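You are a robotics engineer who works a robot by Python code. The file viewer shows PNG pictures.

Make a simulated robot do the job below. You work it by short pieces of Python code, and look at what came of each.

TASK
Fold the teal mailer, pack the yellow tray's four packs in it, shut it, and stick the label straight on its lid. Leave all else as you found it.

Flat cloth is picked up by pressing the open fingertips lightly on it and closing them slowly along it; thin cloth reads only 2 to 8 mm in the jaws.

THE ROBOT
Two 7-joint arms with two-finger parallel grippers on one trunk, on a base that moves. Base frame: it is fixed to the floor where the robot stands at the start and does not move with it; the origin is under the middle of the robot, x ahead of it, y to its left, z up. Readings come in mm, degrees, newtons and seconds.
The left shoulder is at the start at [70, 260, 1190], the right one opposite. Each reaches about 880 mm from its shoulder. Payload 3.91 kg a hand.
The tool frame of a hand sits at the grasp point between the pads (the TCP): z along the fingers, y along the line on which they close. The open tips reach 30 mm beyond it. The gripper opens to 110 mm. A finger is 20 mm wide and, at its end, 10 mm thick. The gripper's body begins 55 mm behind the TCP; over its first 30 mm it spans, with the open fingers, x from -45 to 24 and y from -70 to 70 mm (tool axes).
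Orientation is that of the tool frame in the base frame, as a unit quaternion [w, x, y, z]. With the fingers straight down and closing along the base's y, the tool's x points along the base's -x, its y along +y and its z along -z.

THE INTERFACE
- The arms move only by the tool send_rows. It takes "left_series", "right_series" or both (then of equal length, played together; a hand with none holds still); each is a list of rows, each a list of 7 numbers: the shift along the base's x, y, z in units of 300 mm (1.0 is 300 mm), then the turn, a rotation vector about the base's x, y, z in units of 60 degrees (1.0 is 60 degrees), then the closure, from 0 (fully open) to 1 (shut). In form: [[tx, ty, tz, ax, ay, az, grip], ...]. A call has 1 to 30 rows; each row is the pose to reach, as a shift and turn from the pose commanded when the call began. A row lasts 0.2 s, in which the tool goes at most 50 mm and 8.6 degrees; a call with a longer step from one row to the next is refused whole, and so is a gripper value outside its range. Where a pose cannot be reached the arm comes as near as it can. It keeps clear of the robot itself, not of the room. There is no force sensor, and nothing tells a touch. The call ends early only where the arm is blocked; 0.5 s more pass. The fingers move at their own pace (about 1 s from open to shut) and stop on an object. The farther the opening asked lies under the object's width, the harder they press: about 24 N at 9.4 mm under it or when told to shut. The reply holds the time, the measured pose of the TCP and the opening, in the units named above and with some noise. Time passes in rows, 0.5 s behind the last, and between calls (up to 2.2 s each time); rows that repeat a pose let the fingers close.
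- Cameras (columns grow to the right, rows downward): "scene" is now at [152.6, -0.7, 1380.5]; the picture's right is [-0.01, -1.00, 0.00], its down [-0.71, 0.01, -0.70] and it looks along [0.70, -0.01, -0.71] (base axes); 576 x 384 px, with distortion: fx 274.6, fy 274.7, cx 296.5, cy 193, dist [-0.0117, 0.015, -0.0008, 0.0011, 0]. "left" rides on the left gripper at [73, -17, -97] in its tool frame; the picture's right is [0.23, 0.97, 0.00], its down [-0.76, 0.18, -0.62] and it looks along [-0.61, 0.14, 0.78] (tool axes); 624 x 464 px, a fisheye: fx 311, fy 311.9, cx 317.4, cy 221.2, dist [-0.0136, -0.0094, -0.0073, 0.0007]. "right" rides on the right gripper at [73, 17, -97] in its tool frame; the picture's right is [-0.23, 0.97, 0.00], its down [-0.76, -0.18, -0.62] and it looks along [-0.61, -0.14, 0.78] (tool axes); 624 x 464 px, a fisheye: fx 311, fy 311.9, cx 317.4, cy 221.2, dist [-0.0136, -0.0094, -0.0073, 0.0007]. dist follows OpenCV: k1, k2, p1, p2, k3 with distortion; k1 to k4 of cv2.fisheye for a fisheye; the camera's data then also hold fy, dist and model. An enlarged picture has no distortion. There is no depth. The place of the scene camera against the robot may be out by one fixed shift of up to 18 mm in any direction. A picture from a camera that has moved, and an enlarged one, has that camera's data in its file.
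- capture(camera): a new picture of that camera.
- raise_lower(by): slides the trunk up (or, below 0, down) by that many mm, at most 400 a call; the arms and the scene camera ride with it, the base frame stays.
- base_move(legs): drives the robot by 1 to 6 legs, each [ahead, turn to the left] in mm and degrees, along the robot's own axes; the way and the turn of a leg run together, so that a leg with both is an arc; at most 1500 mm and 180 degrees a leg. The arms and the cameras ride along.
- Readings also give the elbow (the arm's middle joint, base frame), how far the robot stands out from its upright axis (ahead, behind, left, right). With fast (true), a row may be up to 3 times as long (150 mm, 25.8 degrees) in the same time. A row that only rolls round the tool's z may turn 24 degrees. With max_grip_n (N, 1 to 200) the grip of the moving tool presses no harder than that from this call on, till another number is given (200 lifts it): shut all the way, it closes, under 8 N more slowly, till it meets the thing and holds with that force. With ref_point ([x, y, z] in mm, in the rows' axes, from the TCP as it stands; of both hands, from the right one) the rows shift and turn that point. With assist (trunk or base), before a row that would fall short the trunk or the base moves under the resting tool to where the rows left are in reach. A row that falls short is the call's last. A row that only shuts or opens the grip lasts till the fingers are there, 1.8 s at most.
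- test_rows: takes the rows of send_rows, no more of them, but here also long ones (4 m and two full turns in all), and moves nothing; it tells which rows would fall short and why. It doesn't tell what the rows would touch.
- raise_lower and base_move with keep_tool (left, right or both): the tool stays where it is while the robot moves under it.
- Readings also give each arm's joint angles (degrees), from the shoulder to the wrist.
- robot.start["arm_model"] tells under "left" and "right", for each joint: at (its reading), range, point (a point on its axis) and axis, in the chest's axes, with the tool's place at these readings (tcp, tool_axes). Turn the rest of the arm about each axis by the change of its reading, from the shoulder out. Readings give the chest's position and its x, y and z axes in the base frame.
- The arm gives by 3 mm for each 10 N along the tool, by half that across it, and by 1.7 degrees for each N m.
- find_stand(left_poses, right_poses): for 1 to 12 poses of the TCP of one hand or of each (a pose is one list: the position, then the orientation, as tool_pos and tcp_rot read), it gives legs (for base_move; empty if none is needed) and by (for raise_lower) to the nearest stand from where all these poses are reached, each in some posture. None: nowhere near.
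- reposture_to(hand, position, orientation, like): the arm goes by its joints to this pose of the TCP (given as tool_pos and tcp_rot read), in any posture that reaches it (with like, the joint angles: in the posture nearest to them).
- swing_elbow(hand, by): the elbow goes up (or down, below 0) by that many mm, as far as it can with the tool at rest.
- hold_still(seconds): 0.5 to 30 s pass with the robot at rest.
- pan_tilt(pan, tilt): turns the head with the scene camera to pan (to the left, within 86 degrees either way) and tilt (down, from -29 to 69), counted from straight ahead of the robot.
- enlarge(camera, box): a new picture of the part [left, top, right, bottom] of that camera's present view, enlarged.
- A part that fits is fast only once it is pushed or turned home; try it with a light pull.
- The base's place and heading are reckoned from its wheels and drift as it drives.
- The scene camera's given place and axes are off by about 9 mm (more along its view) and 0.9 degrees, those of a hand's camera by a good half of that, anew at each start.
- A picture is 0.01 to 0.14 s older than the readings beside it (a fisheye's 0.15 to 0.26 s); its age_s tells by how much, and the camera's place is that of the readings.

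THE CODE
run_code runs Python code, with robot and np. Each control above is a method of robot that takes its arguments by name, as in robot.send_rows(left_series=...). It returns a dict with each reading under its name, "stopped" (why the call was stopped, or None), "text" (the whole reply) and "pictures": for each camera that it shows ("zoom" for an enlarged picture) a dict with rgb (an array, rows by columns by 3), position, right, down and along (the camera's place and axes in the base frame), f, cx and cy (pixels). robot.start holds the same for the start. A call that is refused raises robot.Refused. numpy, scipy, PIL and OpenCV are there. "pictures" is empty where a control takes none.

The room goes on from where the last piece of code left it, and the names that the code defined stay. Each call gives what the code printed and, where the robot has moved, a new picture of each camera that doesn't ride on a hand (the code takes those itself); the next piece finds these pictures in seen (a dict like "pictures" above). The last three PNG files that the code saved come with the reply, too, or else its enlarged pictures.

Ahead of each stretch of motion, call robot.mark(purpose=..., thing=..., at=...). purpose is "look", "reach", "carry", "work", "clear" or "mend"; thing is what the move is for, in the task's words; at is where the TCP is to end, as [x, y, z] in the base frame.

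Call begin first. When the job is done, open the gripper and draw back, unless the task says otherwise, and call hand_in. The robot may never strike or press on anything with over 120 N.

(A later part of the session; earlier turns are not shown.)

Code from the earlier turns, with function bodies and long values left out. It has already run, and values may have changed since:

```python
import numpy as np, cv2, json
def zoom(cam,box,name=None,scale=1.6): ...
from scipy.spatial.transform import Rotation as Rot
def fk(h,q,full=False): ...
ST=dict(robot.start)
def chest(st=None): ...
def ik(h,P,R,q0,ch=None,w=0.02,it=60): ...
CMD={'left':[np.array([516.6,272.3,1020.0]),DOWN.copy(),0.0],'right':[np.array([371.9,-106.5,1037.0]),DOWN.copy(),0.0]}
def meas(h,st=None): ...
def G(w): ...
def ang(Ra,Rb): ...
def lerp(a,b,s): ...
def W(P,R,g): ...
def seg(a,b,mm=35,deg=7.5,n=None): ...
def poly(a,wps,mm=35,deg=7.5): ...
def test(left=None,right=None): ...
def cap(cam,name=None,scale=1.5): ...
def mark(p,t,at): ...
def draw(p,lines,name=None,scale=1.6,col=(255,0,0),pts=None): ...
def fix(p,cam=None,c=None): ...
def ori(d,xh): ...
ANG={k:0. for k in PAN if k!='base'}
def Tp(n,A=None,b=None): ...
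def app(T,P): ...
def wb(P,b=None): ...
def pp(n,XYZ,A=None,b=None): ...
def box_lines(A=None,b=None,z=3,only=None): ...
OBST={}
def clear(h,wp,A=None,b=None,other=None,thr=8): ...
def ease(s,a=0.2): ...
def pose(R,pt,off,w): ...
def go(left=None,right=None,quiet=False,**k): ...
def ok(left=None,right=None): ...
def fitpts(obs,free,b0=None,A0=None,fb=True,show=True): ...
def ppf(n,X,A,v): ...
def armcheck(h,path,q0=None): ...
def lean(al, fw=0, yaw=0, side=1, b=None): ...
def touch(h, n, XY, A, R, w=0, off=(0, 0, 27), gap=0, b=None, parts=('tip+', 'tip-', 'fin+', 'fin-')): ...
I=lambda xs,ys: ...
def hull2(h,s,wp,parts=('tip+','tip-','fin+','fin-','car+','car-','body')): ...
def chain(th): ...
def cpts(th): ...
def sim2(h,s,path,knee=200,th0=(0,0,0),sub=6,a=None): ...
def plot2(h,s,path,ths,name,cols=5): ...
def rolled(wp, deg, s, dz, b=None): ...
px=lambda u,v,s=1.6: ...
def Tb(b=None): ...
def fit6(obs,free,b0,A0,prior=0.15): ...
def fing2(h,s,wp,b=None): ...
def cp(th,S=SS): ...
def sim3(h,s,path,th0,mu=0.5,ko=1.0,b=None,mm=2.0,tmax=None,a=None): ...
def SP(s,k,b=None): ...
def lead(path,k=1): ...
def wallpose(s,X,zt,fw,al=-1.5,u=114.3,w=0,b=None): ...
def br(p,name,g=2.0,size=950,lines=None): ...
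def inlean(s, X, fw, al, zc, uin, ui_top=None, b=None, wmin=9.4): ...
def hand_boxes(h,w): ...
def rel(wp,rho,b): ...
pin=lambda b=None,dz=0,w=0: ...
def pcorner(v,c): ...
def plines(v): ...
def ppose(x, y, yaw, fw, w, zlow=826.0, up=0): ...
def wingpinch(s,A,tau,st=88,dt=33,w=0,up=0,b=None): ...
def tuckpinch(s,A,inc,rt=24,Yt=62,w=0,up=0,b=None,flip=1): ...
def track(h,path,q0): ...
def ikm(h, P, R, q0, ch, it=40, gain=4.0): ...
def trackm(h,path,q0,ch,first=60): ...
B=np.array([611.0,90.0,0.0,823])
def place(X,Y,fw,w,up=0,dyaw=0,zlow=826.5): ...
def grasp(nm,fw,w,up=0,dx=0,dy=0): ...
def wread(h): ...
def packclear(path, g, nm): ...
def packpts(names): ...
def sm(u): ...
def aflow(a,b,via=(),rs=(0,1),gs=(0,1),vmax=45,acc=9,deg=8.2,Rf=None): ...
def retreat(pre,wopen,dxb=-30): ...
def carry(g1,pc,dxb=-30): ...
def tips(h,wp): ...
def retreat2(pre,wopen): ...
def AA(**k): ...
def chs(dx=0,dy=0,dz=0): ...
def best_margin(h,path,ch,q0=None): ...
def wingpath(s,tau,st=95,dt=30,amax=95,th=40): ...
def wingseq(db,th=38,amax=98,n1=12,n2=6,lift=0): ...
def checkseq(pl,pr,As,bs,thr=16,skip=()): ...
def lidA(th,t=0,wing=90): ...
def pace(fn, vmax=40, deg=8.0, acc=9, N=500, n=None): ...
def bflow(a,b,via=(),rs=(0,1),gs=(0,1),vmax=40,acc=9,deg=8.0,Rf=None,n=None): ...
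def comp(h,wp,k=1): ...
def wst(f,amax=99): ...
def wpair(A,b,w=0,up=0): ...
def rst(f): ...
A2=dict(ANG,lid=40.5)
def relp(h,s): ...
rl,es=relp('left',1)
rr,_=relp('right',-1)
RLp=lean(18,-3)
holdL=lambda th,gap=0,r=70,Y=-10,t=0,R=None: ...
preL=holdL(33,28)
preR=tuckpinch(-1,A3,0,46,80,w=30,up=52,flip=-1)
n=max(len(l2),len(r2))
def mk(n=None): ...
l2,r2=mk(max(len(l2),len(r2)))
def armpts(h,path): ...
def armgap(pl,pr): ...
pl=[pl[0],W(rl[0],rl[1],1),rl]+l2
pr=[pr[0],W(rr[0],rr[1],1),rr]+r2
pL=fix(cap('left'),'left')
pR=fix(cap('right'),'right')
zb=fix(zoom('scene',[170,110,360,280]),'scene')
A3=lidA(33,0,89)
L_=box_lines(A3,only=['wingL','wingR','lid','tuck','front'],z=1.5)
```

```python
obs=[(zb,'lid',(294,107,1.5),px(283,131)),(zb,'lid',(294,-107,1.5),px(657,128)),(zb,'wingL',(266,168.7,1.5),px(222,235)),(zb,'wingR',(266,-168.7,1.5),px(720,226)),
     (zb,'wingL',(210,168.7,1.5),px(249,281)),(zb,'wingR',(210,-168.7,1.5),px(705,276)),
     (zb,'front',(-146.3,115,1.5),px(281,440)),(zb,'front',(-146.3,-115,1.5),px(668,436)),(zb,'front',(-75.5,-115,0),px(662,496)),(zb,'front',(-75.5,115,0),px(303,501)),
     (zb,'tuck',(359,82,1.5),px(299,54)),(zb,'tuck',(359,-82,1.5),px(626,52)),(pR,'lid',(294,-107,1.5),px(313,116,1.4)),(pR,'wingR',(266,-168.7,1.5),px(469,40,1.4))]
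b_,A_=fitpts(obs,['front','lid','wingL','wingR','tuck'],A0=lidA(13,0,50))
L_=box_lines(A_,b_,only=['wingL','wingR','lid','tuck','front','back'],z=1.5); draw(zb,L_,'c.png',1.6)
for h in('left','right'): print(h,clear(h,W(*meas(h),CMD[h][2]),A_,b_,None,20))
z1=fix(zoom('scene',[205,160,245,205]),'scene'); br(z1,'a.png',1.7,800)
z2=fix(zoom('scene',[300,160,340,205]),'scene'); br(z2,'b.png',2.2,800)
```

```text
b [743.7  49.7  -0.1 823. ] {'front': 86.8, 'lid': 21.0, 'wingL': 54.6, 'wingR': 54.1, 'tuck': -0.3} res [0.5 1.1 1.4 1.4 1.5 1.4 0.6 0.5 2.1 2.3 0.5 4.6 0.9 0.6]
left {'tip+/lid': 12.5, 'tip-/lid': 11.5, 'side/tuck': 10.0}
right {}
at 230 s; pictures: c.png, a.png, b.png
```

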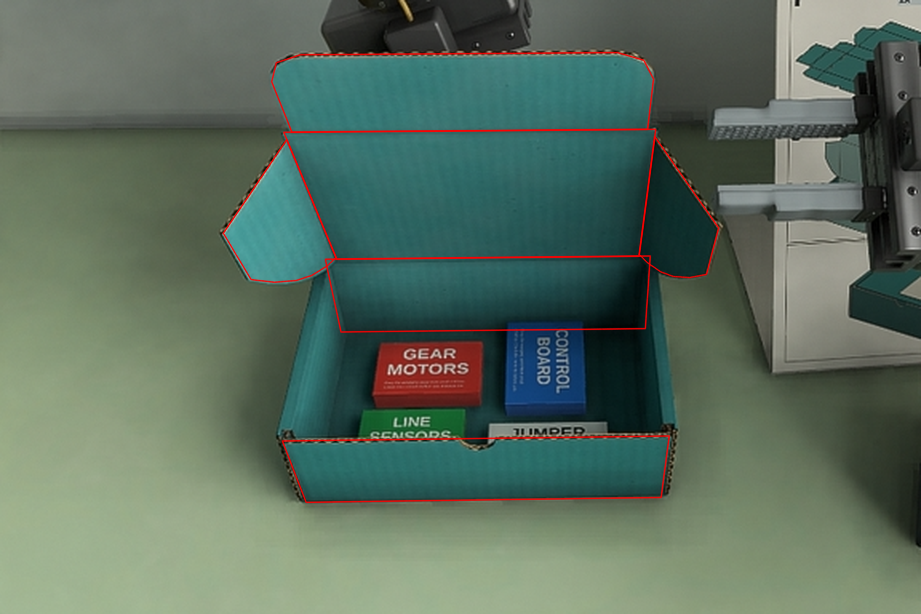

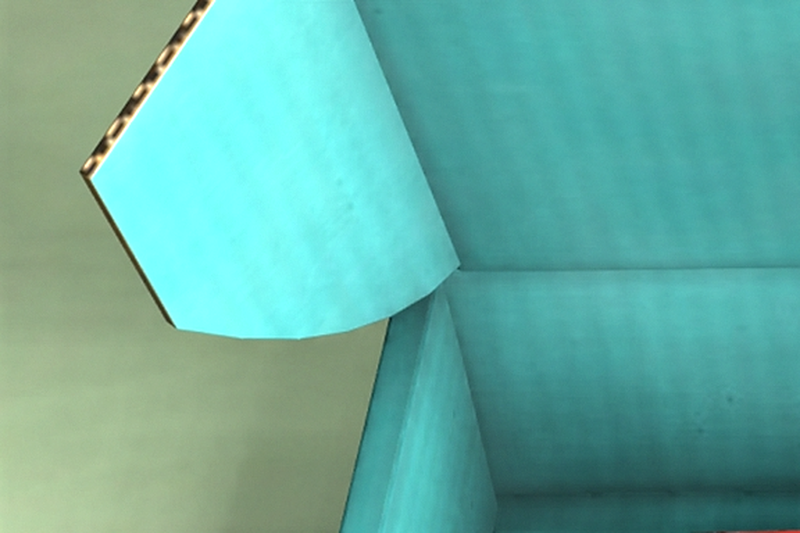

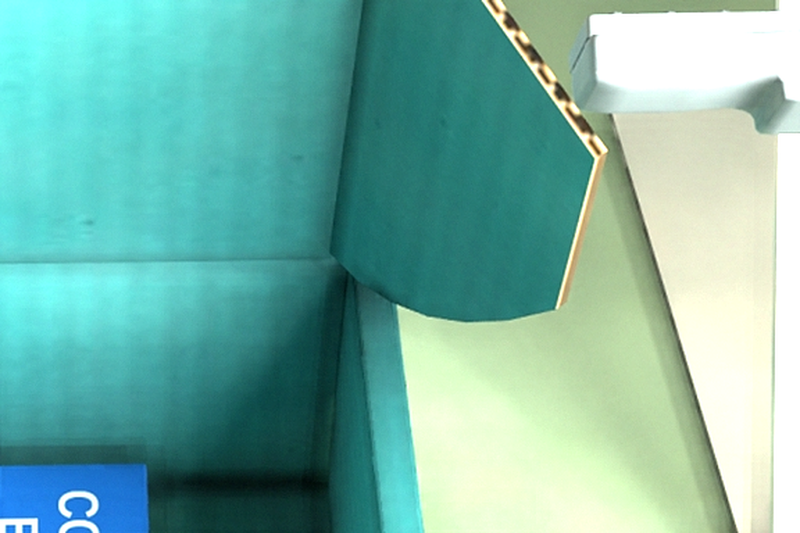

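```python
B[:]=b_; ANG.update(A_); ANG['tuck']=0; print(ANG['back'],ANG['lid'])
def LA(th,t=0,a=54.4): return AA(wingL=a,wingR=a,lid=th+90-ANG['back'],tuck=t)
TH0=ANG['lid']+ANG['back']-90; print(TH0)
ERR={h:meas(h)[0]-CMD[h][0] for h in('left','right')}
for al,fw in((18,-3),(18,-7),(25,-7),(25,-10)):
    wp=touch('left','lid',(146.5+62,-35),LA(TH0),lean(al,fw)); m,qs=trackm('left',seg(CMD['left'],wp),ST['left_joint angles'],chest())
    print(al,fw,wp[0].round(),m.round(),qs[-1].round(),clear('left',wp,LA(TH0),None,None,12))
ts=np.linspace(0,98,11)
for inc in(0,10):
    p=[tuckpinch(-1,LA(TH0,t),inc,44,76,w=3,flip=-1) for t in ts]
    checkseq([wp],p,[LA(TH0,t) for t in ts],B,30,('tuck',)) if False else checkseq(None,p,[LA(TH0,t) for t in ts],B,30,('tuck',))
    m,qs=trackm('right',p,ST['right_joint angles'],chest()); print(m.round(),qs[-1].round()); armcheck('right',p)
# how far the lid may lean before the wing edges meet the wall tops
E=np.array([(149,107),(150,116),(157,130),(168,142),(187,156),(210,168.7)],float); E=np.concatenate([np.linspace(E[i],E[i+1],30) for i in range(5)])
for a in(54,60,70,80,85,88):
    for th in np.arange(0,60,0.5):
        Q=np.concatenate([wb(pp('wingL',np.c_[E,np.full(len(E),z)],LA(th,0,a))) for z in(0,3)]); m=(Q[:,1]>109.5)&(Q[:,1]<119)&(Q[:,0]<73)
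        if m.any() and Q[m,2].min()<75: break
    print(a,th)
```

```text
86.8 20.990007007300324
17.790007007300318
18 -3 [817.  23. 981.] [17.] [ 104.   -6. -127.   43.  -54.   50.  -27.] {'tip+/lid': 0.8, 'fin+/lid': 11.1, 'tip-/lid': 0.5, 'fin-/lid': 9.6, 'body/lid': 9.6, 'side/lid': 1.2, 'side/tuck': -2.0}
18 -7 [820.  23. 981.] [10.] [ 103.   -9. -137.   37.  -47.   62.  -22.] {'tip+/lid': 1.4, 'tip-/lid': 0.7, 'fin-/lid': 11.7, 'side/lid': 4.9, 'side/tuck': 4.1}
25 -7 [820.  26. 980.] [20. 19.] [ 101.   -4. -127.   40.  -50.   56.  -26.] {'tip+/lid': 1.5, 'tip-/lid': 0.7, 'fin-/lid': 10.4, 'body/lid': 10.5, 'side/lid': 1.2, 'side/tuck': 1.2}
25 -10 [821.  26. 980.] [17. 14.] [ 101.   -6. -133.   35.  -46.   65.  -23.] {'tip+/lid': 2.2, 'tip-/lid': 0.9, 'fin-/lid': 12.0, 'side/lid': 5.7, 'side/tuck': 5.6}
right {'fin+/wingR': (-1.3, 10), 'car+/wingR': (9.8, 10), 'fin-/wingR': (15.0, 10), 'body/wingR': (16.6, 5), 'tip+/wingR': (18.0, 10), 'cam/card': (20.7, 8), 'tip-/wingR': (22.4, 10), 'car-/wingR': (23.4, 10), 'side/wingR': (25.6, 10)}
[58. 56. 54. 52. 49. 48. 46. 44. 42. 41. 39.] [  79.   35. -108.   84.   19.   41.  -34.]
right arm lowest (956, 10, array([ 738., -246., 1014.])) {} q end [  82.   34. -112.   84.   24.   40.  -31.]
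right {'fin+/wingR': (1.3, 10), 'car+/wingR': (9.2, 10), 'body/wingR': (14.9, 10), 'fin-/wingR': (17.5, 10), 'tip+/wingR': (20.0, 10), 'car-/wingR': (23.1, 10), 'tip-/wingR': (24.6, 10), 'wrist/stand': (27.6, 10)}
[55. 53. 51. 49. 47. 47. 46. 46. 46. 45. 44.] [  74.   38. -103.   91.   20.   29.  -38.]
right arm lowest (939, 10, array([ 704., -243.,  997.])) {} q end [  77.   37. -108.   91.   25.   28.  -36.]
54 6.0
60 6.0
70 6.5
80 6.0
85 11.5
88 24.5
at 230 s; pictures: none, as the robot has not moved
```

```python
RS=lean(22,-8); INC,RT,YT=8,46,75
supL=lambda gap: comp('left',touch('left','lid',(146.5+62,-35),LA(TH0),RS,gap=gap))
tp=lambda t,w=0,up=0,th=None: comp('right',tuckpinch(-1,LA(TH0 if th is None else th,t),INC,RT,YT,w=w,up=up,flip=-1))
gR=tp(0,24); a=tp(0,30,50)
pr=bflow(CMD['right'],gR,via=[a[0]+[-10,-6,0],a[0]+[4,-4,2],a[0]],rs=(0,0.5),gs=(0.7,1),vmax=22)
pl=bflow(CMD['left'],supL(2.5),via=[supL(10)[0]],n=len(pr),vmax=20)
checkseq(pl,pr,LA(TH0),B,22)
pl+=[pl[-1]]; pr+=[W(gR[0],gR[1],1)]
assert ok(pl,pr)
mark('reach',"teal mailer's tuck flap",gR[0])
go(pl,pr)
pL=fix(cap('left'),'left'); pR=fix(cap('right'),'right'); zb=fix(zoom('scene',[170,100,370,280]),'scene')
L_=box_lines(LA(TH0),only=['wingL','wingR','lid','tuck','front'],z=1.5)
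draw(pL,[],'a.png',1.2); draw(pR,L_,'b.png',1.2); draw(zb,L_,'c.png',1.6)
```

```text
left {'tip+/lid': (-1.2, 6), 'tip-/lid': (-1.2, 6), 'side/lid': (0.6, 6), 'side/tuck': (0.8, 6), 'fin-/lid': (8.8, 6), 'body/lid': (10.0, 6), 'fin+/lid': (11.3, 6), 'body/tuck': (17.5, 0), 'house/tuck': (18.7, 6), 'house/lid': (18.8, 6)}
right {'tip-/tuck': (9.7, 6), 'fin-/tuck': (10.5, 6), 'tip+/tuck': (11.3, 6), 'fin+/tuck': (12.1, 6)}
every row is in reach
left P [823.1  24.7 979.7] err [5.2 0.5 1.9] rot err [ 0.2  1.  -0.4] w 0.0 q [100, -10, -137, 29, -50, 67, -27]
right P [ 761.   -54.4 1079.9] err [-0.9  1.8 -0.3] rot err [-0.1  0.3  0.1] w 2.5 q [83, 36, -91, 86, -8, 36, 60]
chest [145.2, 1.9, 1188.0] t 232.4
at 232 s; pictures: scene, a.png, b.png, c.png
```

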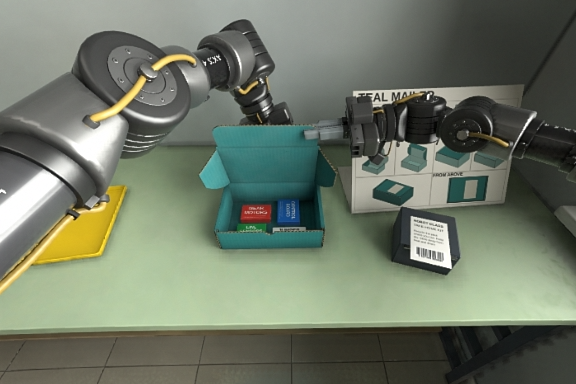

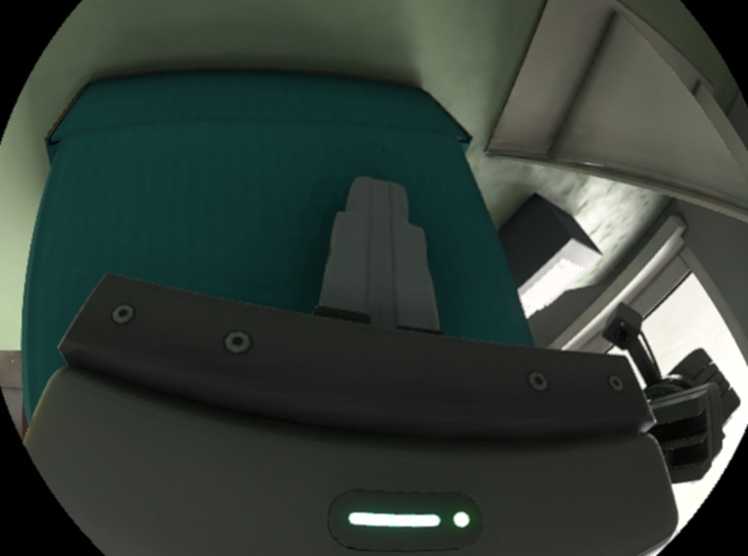

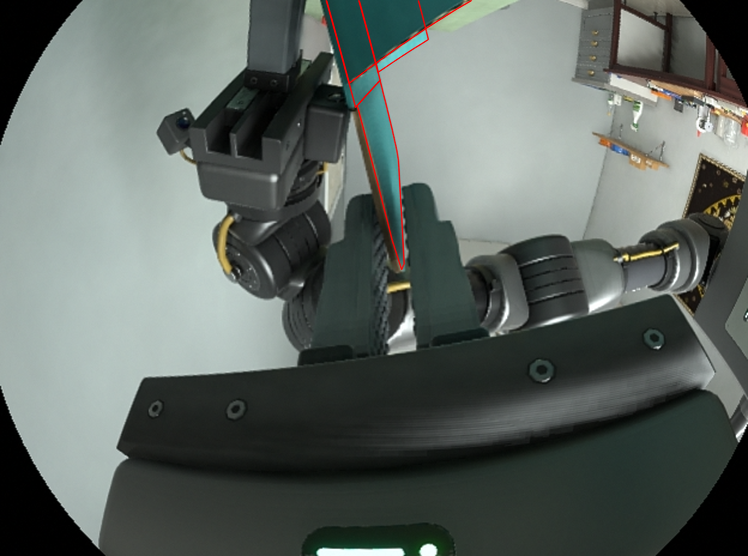

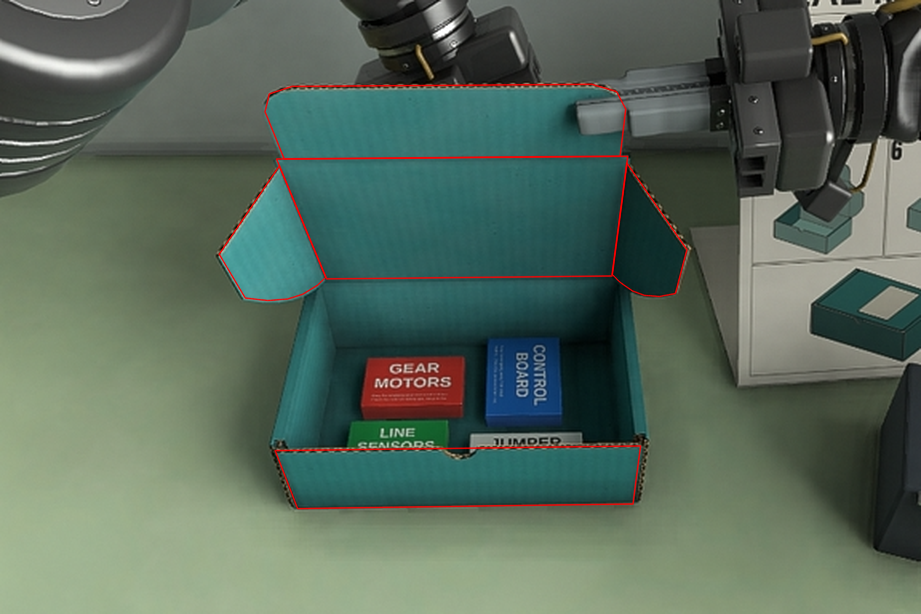

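```python
ERR['right']=meas('right')[0]-CMD['right'][0]; d0=CMD['right'][0]-tp(0)[0]; print(d0)
ts=[99*ease((i+1)/15,0.15) for i in range(15)]
pr=[W(tp(t)[0]+d0*(1-t/99),tp(t)[1],1) for t in ts]
pl=seg(CMD['left'],supL(0),n=3); pl+=[pl[-1]]*12
assert ok(pl,pr)
mark('work',"teal mailer's tuck flap",pr[-1][0])
go(pl,pr)
pR=fix(cap('right'),'right'); zb=fix(zoom('scene',[170,100,370,280]),'scene')
L_=box_lines(LA(TH0,99),only=['wingL','wingR','lid','tuck','front'],z=1.5)
draw(pR,L_,'b.png',1.3); draw(zb,L_,'c.png',1.6)
```

```text
[-1.6  0.6 -0.7]
every row is in reach
left P [821.2  25.6 980.3] err [5.7 1.4 3.2] rot err [ 0.3  0.6 -0.3] w 0.0 q [100, -9, -135, 31, -52, 65, -28]
right P [ 733.8  -55.5 1010.5] err [-0.2  1.3 -0. ] rot err [0.  0.2 0.1] w 2.0 q [76, 37, -108, 89, 24, 31, -36]
chest [144.9, -0.1, 1191.1] t 235.8
at 236 s; pictures: scene, b.png, c.png
```

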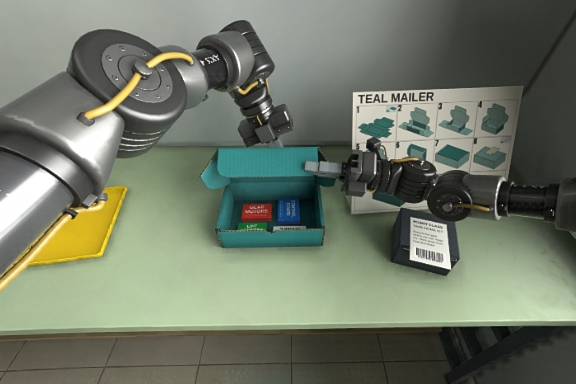

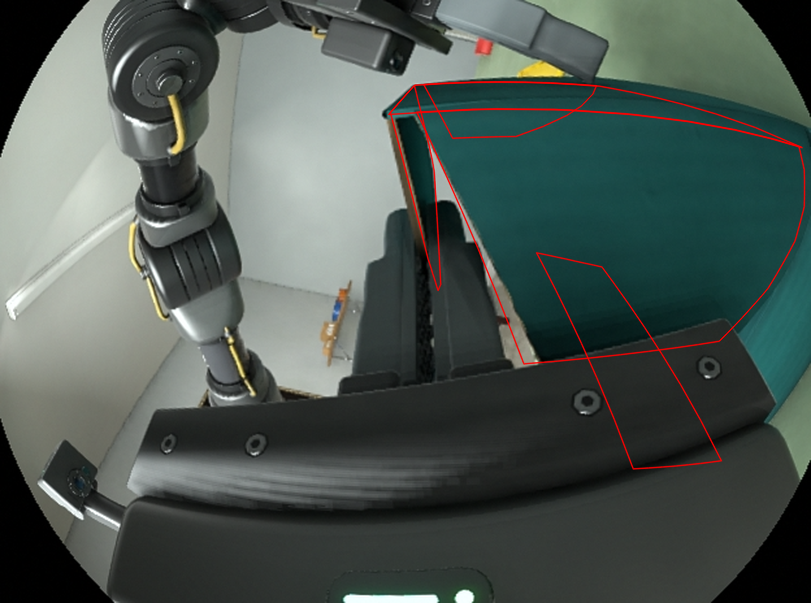

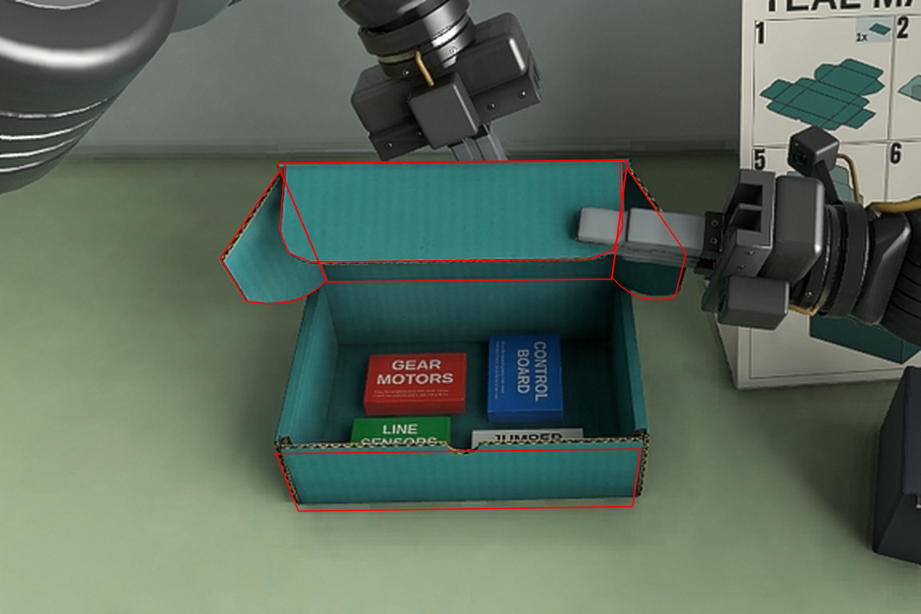

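```python
def fork(s,th,a,tau,gam,w,d=40,r=100,gap=0,t=53,b=None):
    A=LA(th,t,a); T=Tp('lid',A,b); es=T[:3,0]; eo=s*T[:3,1]; n=T[:3,2]
    ct,st_,cg,sg=[f(np.radians(x)) for x in(tau,gam) for f in(np.cos,np.sin)]
    u=-cg*eo+sg*n; R=ori(-ct*es+st_*u,st_*es+ct*u); sy=np.sign(R[:,1]@n)
    nm='wingL' if s>0 else 'wingR'; Tw=Tp(nm,A,b); c=app(Tw,(146.5+r,s*(107+d),0)); nw=-Tw[:3,2]
    ref=np.array([10,sy*w/2,30]); cs=np.array([[x,sy*y,30] for x in(-10,10) for y in(w/2,w/2+10)])
    dep=((cs-ref)@R.T@nw).min()
    wp=pose(R,c+nw*(gap-dep),ref,w); fork.sy=sy
    return wp
def fk_state(f):
    # f 0..1: wings in; 1..2: lid down
    if f<=1: return dict(th=TH0+(13-TH0)*sm(min(1,f*1.5)),a=54.4+(97-54.4)*f,tau=52,gam=2+10*f,w=52)
    g=f-1; return dict(th=13+(48-13)*g,a=97,tau=52,gam=12+30*g,w=52)
fs=np.linspace(0,2,13); S=[fk_state(f) for f in fs]
pl=[fork(1,**k) for k in S]; pr=[fork(-1,**k) for k in S]; As=[LA(k['th'],53,k['a']) for k in S]
checkseq(pl,pr,As,B,25,('wingL','wingR'))
for h,p in(('left',pl),('right',pr)):
    m,qs=best_margin(h,p,chest()); print(m.round(),qs[0].round(),qs[-1].round()); armcheck(h,p,qs[0])
print([np.round(q[0]).tolist() for q in pl[::3]],pl[0][1].round(2),pl[-1][1].round(2))
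print(clear('left',pl[-1],As[-1],None,None,12))
```

```text
left {'tip-/lid': (-0.4, 12), 'fin-/lid': (13.3, 12), 'tip+/outL': (24.8, 12), 'tip+/topL': (24.8, 12)}
right {'tip+/lid': (-0.3, 12), 'fin+/lid': (13.1, 12), 'body/card': (17.2, 4), 'house/card': (20.5, 6), 'tip-/outR': (24.8, 12), 'tip-/topR': (24.9, 12)}
[35. 35. 35. 35. 34. 34. 33. 30. 24. 19. 14. 10.  6.] [  98.   44. -112.   82.  -25.   37. -132.] [ 109.   34. -129.   95.  -23.   23. -166.]
left arm lowest (1052, 0, array([ 758.,  364., 1110.])) {} q end [ 109.   34. -128.   95.  -24.   23. -167.]
[32. 33. 34. 34. 34. 35. 35. 33. 31. 28. 22. 18. 14.] [  99.   34. -115.   85.  -17.   27. -122.] [ 106.   22. -124.   93.  -24.   17. -158.]
right arm lowest (1052, 0, array([ 757., -265., 1110.])) {} q end [ 109.   20. -130.   93.  -18.   18. -155.]
[[788.0, 214.0, 997.0], [788.0, 196.0, 998.0], [790.0, 177.0, 998.0], [764.0, 168.0, 986.0], [741.0, 158.0, 966.0]] [[-0.3 -0.9  0.2]
 [-0.6  0.  -0.8]
 [ 0.7 -0.3 -0.6]] [[-0.9 -0.5  0.1]
 [-0.5  0.7 -0.6]
 [ 0.2 -0.6 -0.8]]
{'tip-/lid': -0.4, 'tip+/wingL': 1.0}
at 236 s; pictures: none, as the robot has not moved
```

```python
FL=np.diag([-1.,-1,1])
def forkf(s,**k):
    wp=fork(s,**k); return W(wp[0],wp[1]@FL,wp[2])
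pl=[forkf(1,**k) for k in S]; pr=[forkf(-1,**k) for k in S]
checkseq(pl,pr,As,B,25,('wingL','wingR'))
for h,p in(('left',pl),('right',pr)):
    m,qs=best_margin(h,p,chest()); print(m.round(),qs[0].round(),qs[-1].round()); armcheck(h,p,qs[0])
C=OBST['card']; print([C[(abs(C[:,2]-z)<12)&(abs(C[:,1]-y)<25)][:,0].min().round() for z,y in((1000,-160),(1000,-250),(1050,-160),(1050,-250),(1000,-400))])
```

```text
left {'tip+/lid': (-0.4, 12), 'fin+/lid': (13.3, 12), 'tip-/outL': (24.8, 12), 'tip-/topL': (24.8, 12)}
right {'tip-/lid': (-0.3, 12), 'fin-/lid': (13.1, 12), 'body/card': (17.2, 4), 'house/card': (20.5, 6), 'cam/card': (23.0, 7), 'tip+/outR': (24.8, 12), 'tip+/topR': (24.9, 12)}
[36. 36. 35. 34. 34. 34. 34. 36. 38. 39. 40. 41. 40.] [ 85.  44. -86.  79. -48.  31.  35.] [  98.   38. -107.   93.  -43.   19.    5.]
left arm lowest (1052, 0, array([ 758.,  364., 1110.])) {} q end [  95.   38. -101.   92.  -48.   18.    3.]
[48. 48. 47. 47. 46. 45. 45. 43. 41. 40. 38. 37. 36.] [ 91.  36. -99.  84. -32.  25.  50.] [ 100.   25. -111.   92.  -36.   15.   16.]
right arm lowest (1052, 0, array([ 757., -265., 1110.])) {} q end [ 102.   24. -115.   92.  -33.   16.   18.]
[np.float64(854.0), np.float64(864.0), np.float64(880.0), np.float64(889.0), np.float64(879.0)]
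at 236 s; pictures: none, as the robot has not moved
```

```python
ERR['left']=np.array([2.5,1.0,0.0]); ERR['right']=np.array([0.3,1.5,0.])
r0=[tp(t) for t in [99-(99-55)*ease((i+1)/7,0.2) for i in range(7)]]
ro=W(r0[-1][0],r0[-1][1],G(24))
k0=fk_state(0); preL=comp('left',forkf(1,gap=16,**k0)); preR=comp('right',forkf(-1,gap=16,**k0))
z=ro[1][:,2]; cl=CMD['left']
def mk(n=None):
    return (bflow(cl,preL,via=[cl[0]+[14,40,10],cl[0]+[12,160,15],preL[0]+[22,25,5]],rs=(0.25,1),gs=(0.5,0.95),vmax=30,n=n),
            bflow(ro,preR,via=[ro[0]-z*50,ro[0]-z*75,preR[0]+[0,-25,25]],rs=(0.3,1),gs=(0.4,0.95),vmax=24,n=n))
l2,r2=mk(); l2,r2=mk(max(len(l2),len(r2)))
pl=[cl]*8+l2; pr=r0+[ro]+r2; print(len(pl))
checkseq(pl[8:],pr[8:],LA(TH0,54),B,22); armcheck('right',pr); armcheck('left',pl); print(armgap(pl[::3],pr[::3])); print(ok(pl,pr))
```

```text
23
left {'tip-/lid': (-1.4, 0), 'tip+/lid': (-0.6, 0), 'tip-/wingL': (0.3, 8), 'side/lid': (0.8, 0), 'side/tuck': (1.0, 0), 'fin-/lid': (8.8, 0), 'body/lid': (10.2, 0), 'fin+/lid': (11.2, 0), 'fin-/wingL': (11.7, 7), 'side/wingL': (16.8, 4), 'body/wingL': (17.5, 2), 'house/lid': (18.9, 0), 'house/tuck': (18.9, 0), 'body/tuck': (21.4, 0)}
right {'tip-/tuck': (9.4, 0), 'tip+/tuck': (11.3, 0), 'fin-/tuck': (14.2, 0), 'fin+/tuck': (15.5, 0), 'tip+/wingR': (16.8, 5)}
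right arm lowest (944, 0, array([ 707., -245., 1002.])) {} q end [  95.   36. -106.   82.  -26.   29.   52.]
left arm lowest (1055, 22, array([ 764.,  376., 1113.])) {} q end [ 76.  41. -64.  71. -67.  26.  22.]
[236, 234, 231, 272, 381, 440, 482, 507]
every row is in reach
True
at 236 s; pictures: scene
```

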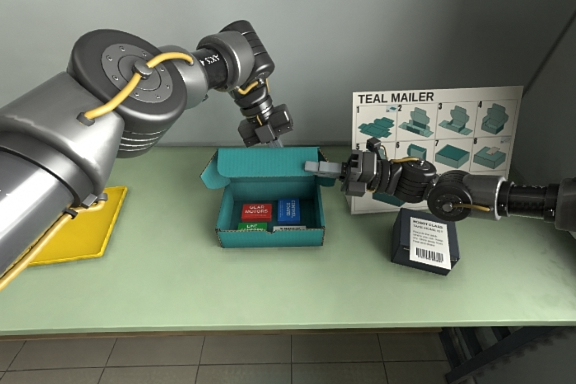

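```python
def mk(n=None):
    return (bflow(cl,preL,via=[cl[0]+[16,40,8],cl[0]+[14,190,15],preL[0]+[30,30,5]],rs=(0.3,1),gs=(0.62,0.98),vmax=30,n=n),
            bflow(ro,preR,via=[ro[0]-z*50,ro[0]-z*75,preR[0]+[0,-25,25]],rs=(0.3,1),gs=(0.4,0.95),vmax=24,n=n))
l2,r2=mk(); l2,r2=mk(max(len(l2),len(r2)))
pl=[cl]*8+l2; pr=r0+[ro]+r2; print(len(pl))
dense=poly(l2[2],l2[3:],8,2)
checkseq(dense,None,LA(TH0,54),B,16)
worst=min([min(clear('left',wp,LA(TH0,54),None,None,30).values(),default=30) for wp in dense]); print(worst)
assert worst>5 and ok(pl,pr)
mark('reach',"teal mailer's lid wings",preR[0])
go(pl,pr)
pL=fix(cap('left'),'left'); pR=fix(cap('right'),'right'); zb=fix(zoom('scene',[170,100,370,280]),'scene')
L_=box_lines(LA(TH0,54),only=['wingL','wingR','lid','tuck','front'],z=1.5)
draw(pL,L_,'a.png',1.3); draw(pR,L_,'b.png',1.3); draw(zb,L_,'c.png',1.6)
```

```text
23
left {'tip-/lid': (5.5, 0), 'tip-/wingL': (7.7, 22), 'tip+/lid': (7.8, 0), 'side/lid': (9.3, 0), 'side/tuck': (9.3, 0), 'side/wingL': (15.8, 5)}
5.5
every row is in reach
left P [ 800.5  227.8 1001.1] err [5.8 1.3 1. ] rot err [-0.8  0.4 -0.7] w 52.0 q [78, 40, -66, 68, -67, 28, 21]
right P [ 796.4 -129.2 1000.5] err [0.1 0.6 0.4] rot err [-0.1  0.2  0. ] w 52.1 q [95, 36, -106, 82, -26, 29, 52]
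chest [144.8, 0.3, 1191.5] t 241.6
at 242 s; pictures: scene, a.png, b.png, c.png
```

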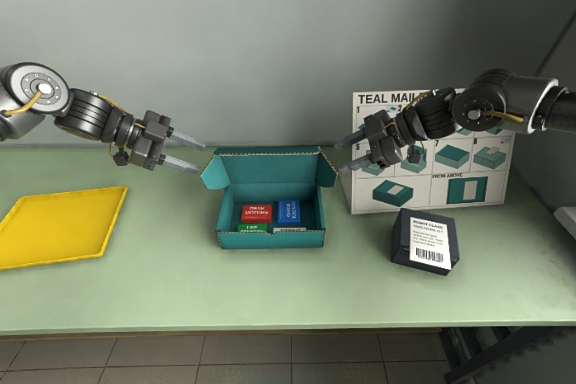

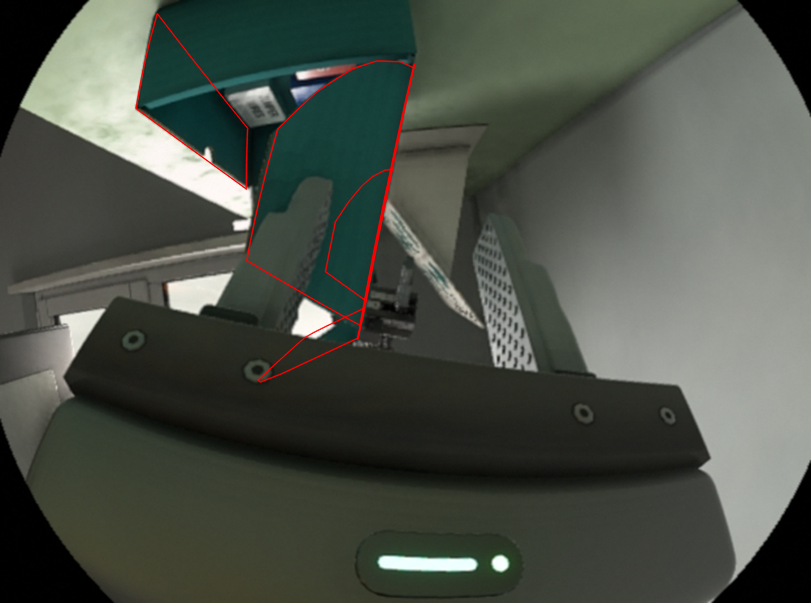

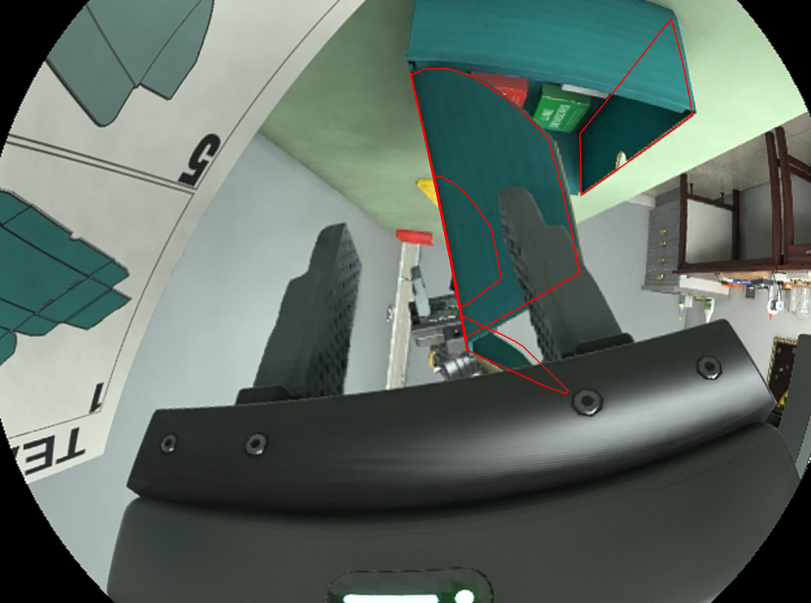

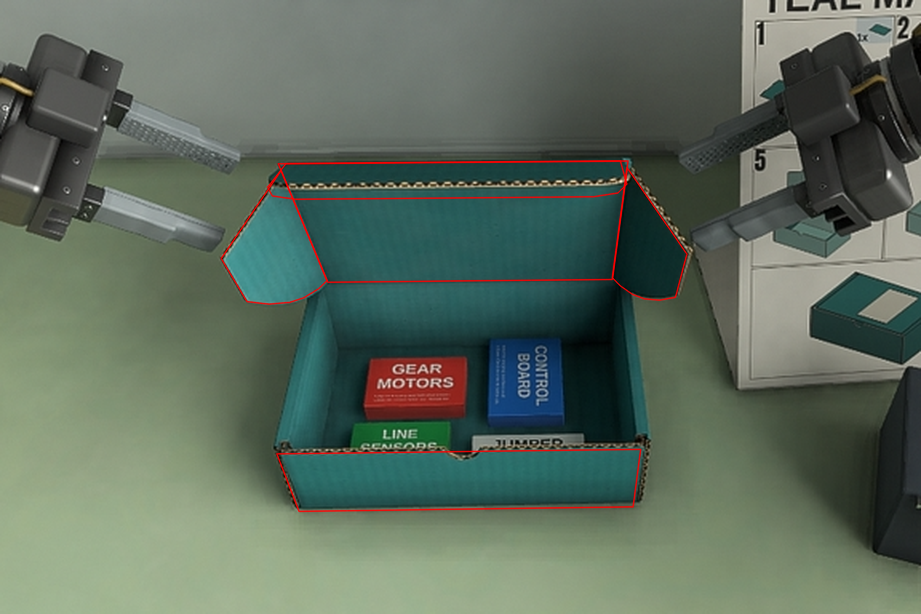

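```python
obs=[(zb,'wingL',(266,168.7,1.5),px(222,258)),(zb,'wingR',(266,-168.7,1.5),px(691,251)),(zb,'wingL',(210,168.7,1.5),px(247,301)),(zb,'wingR',(210,-168.7,1.5),px(679,297)),
     (zb,'front',(-146.3,115,1.5),px(279,449)),(zb,'front',(-146.3,-115,1.5),px(642,446)),(zb,'front',(-75.5,-115,0),px(635,505)),(zb,'front',(-75.5,115,0),px(299,509)),
     (zb,'tuck',(359,82,1.5),px(299,186)),(zb,'tuck',(359,-82,1.5),px(601,183)),(pR,'lid',(294,-107,1.5),px(469,350,1.3)),(pL,'lid',(294,107,1.5),px(359,340,1.3))]
b_,A_=fitpts(obs,['front','lid','wingL','wingR','tuck'],A0=LA(TH0,45))
B[:3]=(B[:3]+b_[:3])/2; B0=B.copy(); TK=A_['tuck']
ERR={h:meas(h)[0]-CMD[h][0] for h in('left','right')}; ERR['left']=np.array([4.5,1.3,0.8])
def fpair(f,gap=0,**o):
    k=fk_state(f); k.update(o); b=B0+np.array([-24*sm(np.clip((f-0.6)/1.3,0,1)),0,0,0])
    return comp('left',forkf(1,gap=gap,b=b,**k)),comp('right',forkf(-1,gap=gap,b=b,**k)),LA(k['th'],TK,k['a']),b
Q=[fpair(0,g) for g in(11,4)]+[fpair(f) for f in(0.05,0.2,0.36,0.52,0.68,0.83,0.95,1)]
pl=[q[0] for q in Q]; pr=[q[1] for q in Q]
checkseq(pl,pr,[q[2] for q in Q],[q[3] for q in Q],25,('wingL','wingR'))
assert ok(pl,pr)
mark('work',"teal mailer's lid wings",pr[-1][0])
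go(pl,pr)
def look3(A,b,box=[170,100,370,280],only=('wingL','wingR','lid','tuck','front'),g=1.3):
    global pL,pR,zb
    pL=fix(cap('left'),'left'); pR=fix(cap('right'),'right'); zb=fix(zoom('scene',box),'scene')
    L_=box_lines(A,b,only=only,z=1.5); br(pL,'a.png',g,811,L_); br(pR,'b.png',g,811,L_); draw(zb,L_,'c.png',1.6)
look3(Q[-1][2],Q[-1][3])
```

```text
b [745.8  48.   -0.2 823. ] {'front': 87.3, 'lid': 21.9, 'wingL': 52.9, 'wingR': 52.7, 'tuck': 46.1} res [0.5 1.5 1.4 1.1 0.5 0.3 0.7 1.4 1.5 2.7 0.6 1.7]
left {'tip+/lid': (5.3, 8), 'fin+/lid': (12.2, 9)}
right {'tip-/lid': (9.4, 9), 'body/card': (16.7, 6), 'fin-/lid': (16.9, 9)}
every row is in reach
left P [784.4 176.3 999.9] err [3.6 1.5 2.4] rot err [-0.9  0.5 -0.3] w 52.1 q [84, 33, -77, 63, -69, 36, 19]
right P [783.8 -77.  998.7] err [-0.7  2.2  0.8] rot err [-0.2  0.1 -0. ] w 52.2 q [96, 26, -108, 74, -31, 39, 50]
chest [145.5, 1.6, 1193.2] t 244.1
at 244 s; pictures: scene, a.png, b.png, c.png
```

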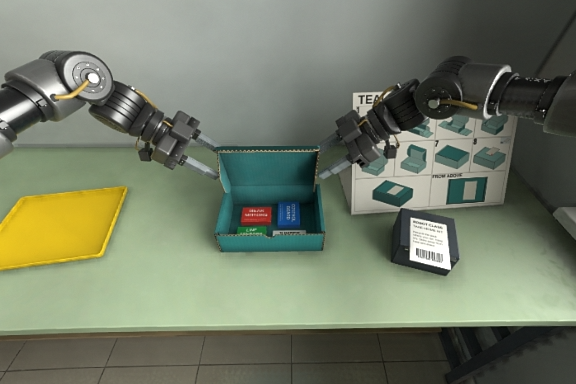

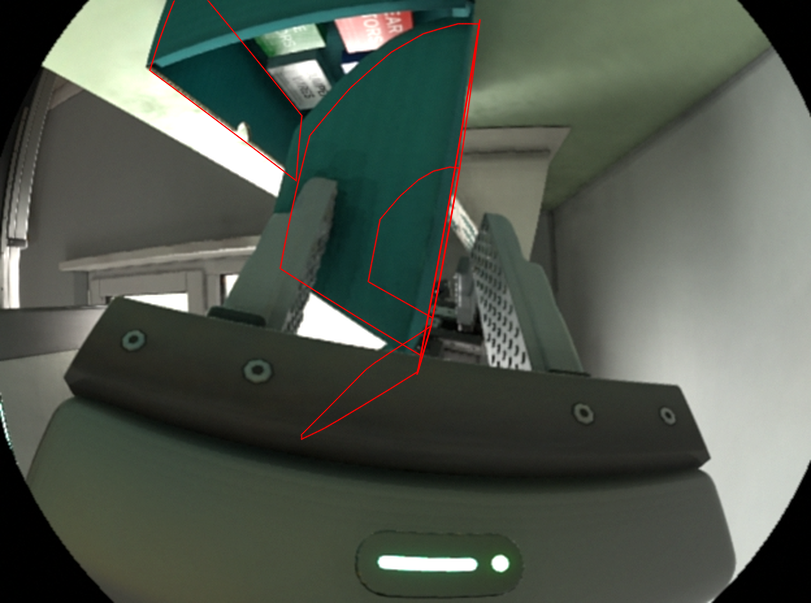

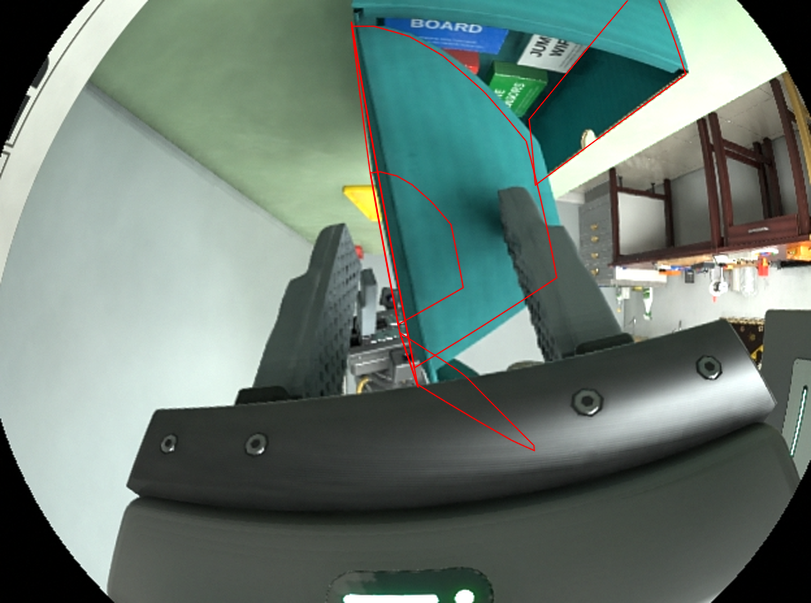

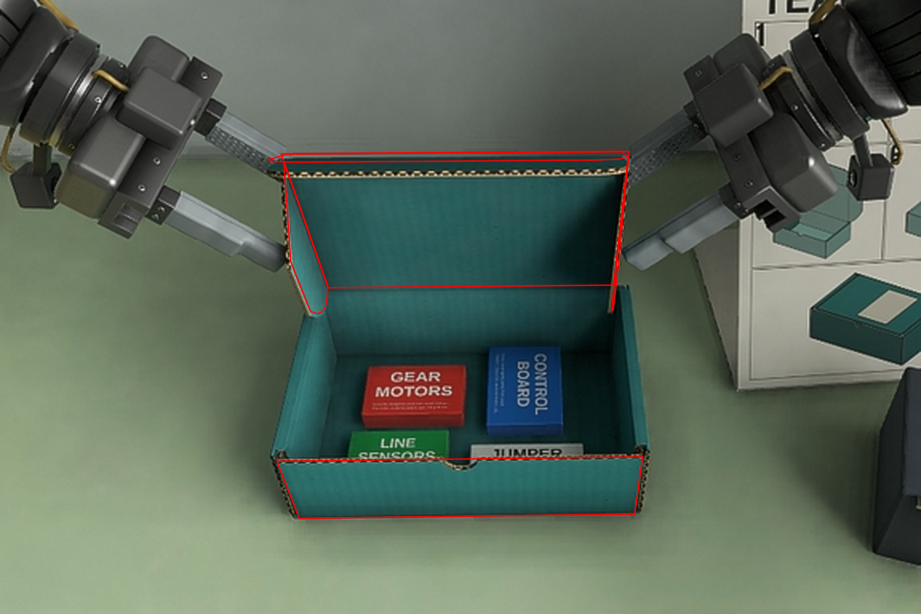

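```python
obs=[(zb,'wingL',(210,168.7,1.5),px(308,314)),(zb,'wingR',(210,-168.7,1.5),px(612,310)),
     (zb,'front',(-146.3,115,1.5),px(277,460)),(zb,'front',(-146.3,-115,1.5),px(643,456)),(zb,'front',(-75.5,-115,0),px(636,514)),(zb,'front',(-75.5,115,0),px(298,519)),
     (zb,'tuck',(359,82,1.5),px(301,175)),(zb,'tuck',(359,-82,1.5),px(601,172)),(pR,'lid',(294,-107,1.5),px(434,377,1.3)),(pR,'wingR',(210,-168.7,1.5),px(540,146,1.3)),(pL,'wingL',(210,168.7,1.5),px(298,122,1.3)),
     (pR,'front',(-146.3,-115,1.5),px(684,72,1.3)),(pL,'front',(-146.3,115,1.5),px(150,66,1.3))]
b_,A_=fitpts(obs,['front','lid','wingL','wingR'],A0=Q[-1][2],b0=Q[-1][3]); print(Q[-1][3],Q[-1][2]['lid'])
def contact(h,s,A,b):
    P,R=meas(h); w=ST[h+'_width']; T=np.linalg.inv(Tp('wingL' if s>0 else 'wingR',A,b))
    cs=np.array([[x,sy*y,30] for sy in(1,-1) for x in(-10,10) for y in(w/2,w/2+10)])@R.T+P; q=app(T,cs); q=np.c_[q[:,0]-146.5,s*q[:,1]-107,q[:,2]]
    q=q[q[:,1]>10]; return q[np.argmax(q[:,2])].round(1)
print(contact('left',1,A_,b_),contact('right',-1,A_,b_))
```

```text
b [738.5  48.   -0.3 823. ] {'front': 87.3, 'lid': 18.4, 'wingL': 94.0, 'wingR': 98.3} res [1.5 1.8 0.6 0.2 1.2 1.  2.8 2.5 2.4 6.1 3.4 1.  2.4]
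[738.4  48.9  -0.2 823. ] 16.200000000000003
[104.   36.9   1.3] [102.   37.2   2. ]
at 244 s; pictures: none, as the robot has not moved
```

```python
B1=b_.copy(); B1[1]=48.5; ERR['left']=np.array([3.6,1.5,1.5]); ERR['right']=np.array([-0.5,2.0,0.5])
def rpair(g,w=52):
    k=dict(th=15.2+(48-15.2)*g,a=97+1.0*min(1,3*g),tau=52,gam=12+30*g,w=52,d=37,r=103); b=B1+np.array([-20*sm(g),0,0,0]); o=[]
    for h,s in(('left',1),('right',-1)):
        wp=comp(h,forkf(s,b=b,**k)); n=Tp('lid',LA(k['th']),b)[:3,2]; y=wp[1][:,1]*np.sign(wp[1][:,1]@n)
        o.append(W(wp[0]+y*(w-52)/2,wp[1],G(w)))
    return o[0],o[1],LA(k['th'],TK,k['a']),b
print([np.round(rpair(0)[i][0]-CMD[h][0],1) for i,h in enumerate(('left','right'))],[ang(rpair(0)[i][1],CMD[h][1]) for i,h in enumerate(('left','right'))])
Q=[rpair(ease((i+1)/9,0.2)) for i in range(9)]+[rpair(1,w) for w in(52,61,70,76)]
pl=[q[0] for q in Q]; pr=[q[1] for q in Q]
checkseq(pl,pr,[q[2] for q in Q],[q[3] for q in Q],22,('wingL','wingR'))
print(ok(pl,pr))
```

```text
[array([-0.7, -0.3,  1.6]), array([-1.5, -2.2,  2.2])] [np.float64(2.202208389980736), np.float64(2.202208389980733)]
left {'tip+/lid': (-2.1, 8), 'fin+/lid': (13.1, 8), 'tip-/outL': (19.9, 12), 'tip-/topL': (19.9, 12)}
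right {'tip-/lid': (1.7, 8), 'fin-/lid': (16.3, 8)}
every row is in reach
True
at 244 s; pictures: scene
```

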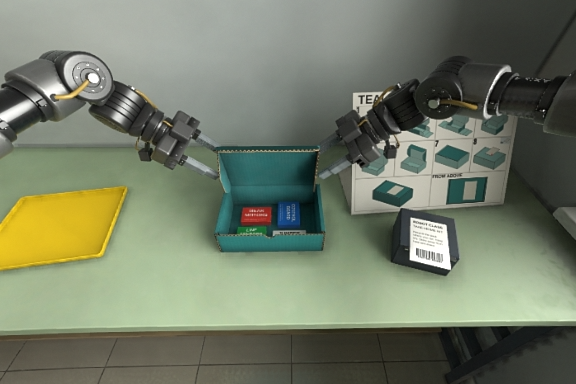

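```python
dl=CMD['left'][0]-rpair(0)[0][0]; dr=CMD['right'][0]-rpair(0)[1][0]
def adj(p,d,extra): return [W(wp[0]+d*np.array([max(0,1-i/4),1,max(0,1-i/4)])+extra*min(1,(i+1)/2),wp[1],wp[2]) for i,wp in enumerate(p)]
pl=adj(pl,dl,np.array([0,-1.2,0])); pr=adj(pr,dr,np.array([0,0.,0]))
mark('work',"teal mailer's lid",pr[-1][0])
go(pl,pr)
look3(LA(48,TK,89),Q[-1][3])
```

```text
left P [708.7 163.7 964.7] err [2.6 1.5 2.6] rot err [-0.1  0.6 -0.8] w 75.9 q [83, 41, -80, 98, -63, 11, 0]
right P [709.1 -65.5 962.9] err [-0.   1.8 -0.2] rot err [-0.1  0.1 -0. ] w 76.0 q [106, 26, -120, 100, -28, 12, 22]
chest [144.5, 2.6, 1187.6] t 247.0
at 247 s; pictures: scene, a.png, b.png, c.png
```

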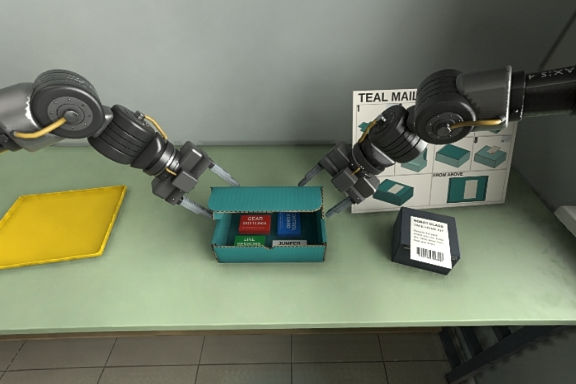

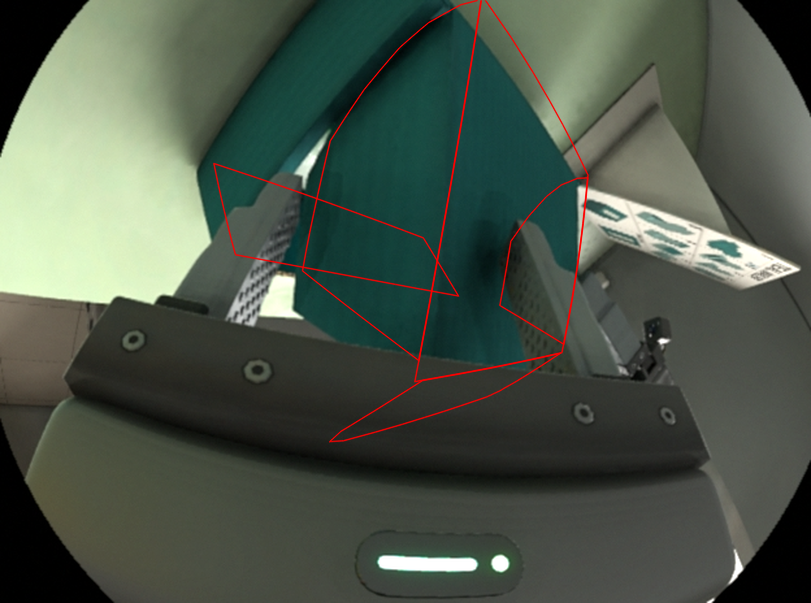

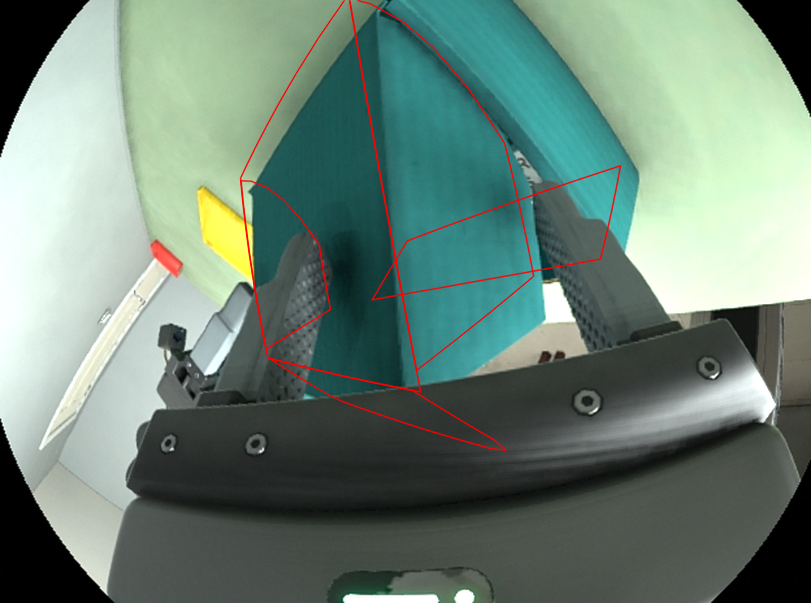

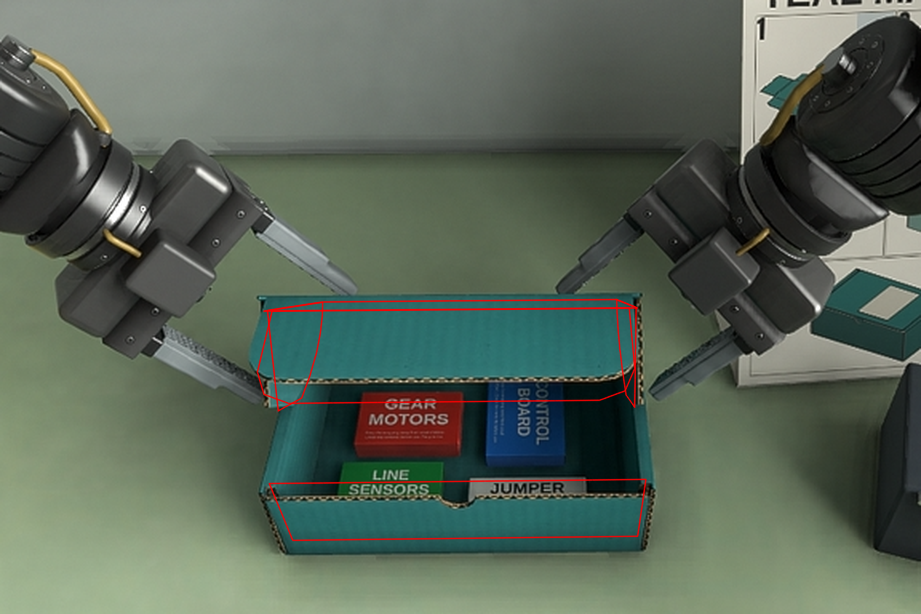

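```python
obs=[(zb,'lid',(294,107,1.5),px(258,297)),(zb,'lid',(294,-107,1.5),px(640,295)),
     (zb,'front',(-146.3,115,1.5),px(265,498)),(zb,'front',(-146.3,-115,1.5),px(648,494)),(zb,'front',(-75.5,-115,0),px(641,550)),(zb,'front',(-75.5,115,0),px(288,554)),
     (zb,'tuck',(359,82,1.5),px(282,381)),(zb,'tuck',(359,-82,1.5),px(607,378)),(pR,'wingR',(266,-168.7,1.5),px(543,322,1.3)),(pL,'wingL',(266,168.7,1.5),px(294,311,1.3)),
     (pR,'lid',(146.5,-107,0),px(378,9,1.3)),(pL,'lid',(146.5,107,0),px(452,6,1.3))]
b_,A_=fitpts(obs,['front','lid','tuck','wingL','wingR'],A0=LA(40,TK,88),b0=Q[-1][3]); print('theta',A_['lid']+A_['back']-90)
for h in('left','right'): print(h,clear(h,W(*meas(h),CMD[h][2]),A_,b_,None,20))
L_=box_lines(A_,b_,only=('wingL','wingR','lid','tuck','front'),z=1.5); br(pL,'a.png',1.5,811,L_); br(pR,'b.png',1.1,811,L_); draw(zb,L_,'c.png',1.6)
```

```text
b [704.9  47.7  -0.4 823. ] {'front': 88.9, 'lid': 44.6, 'tuck': 46.4, 'wingL': 83.3, 'wingR': 84.7} res [1.  0.3 0.7 0.2 4.  3.7 0.3 2.7 1.2 0.1 3.2 6.1]
theta 41.36267579154935
left {'tip+/lid': 0.2, 'fin+/lid': 12.6, 'tip-/wingL': 5.1}
right {'tip-/lid': -0.1, 'fin-/lid': 12.5, 'tip+/wingR': 3.2}
at 247 s; pictures: a.png, b.png, c.png
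```

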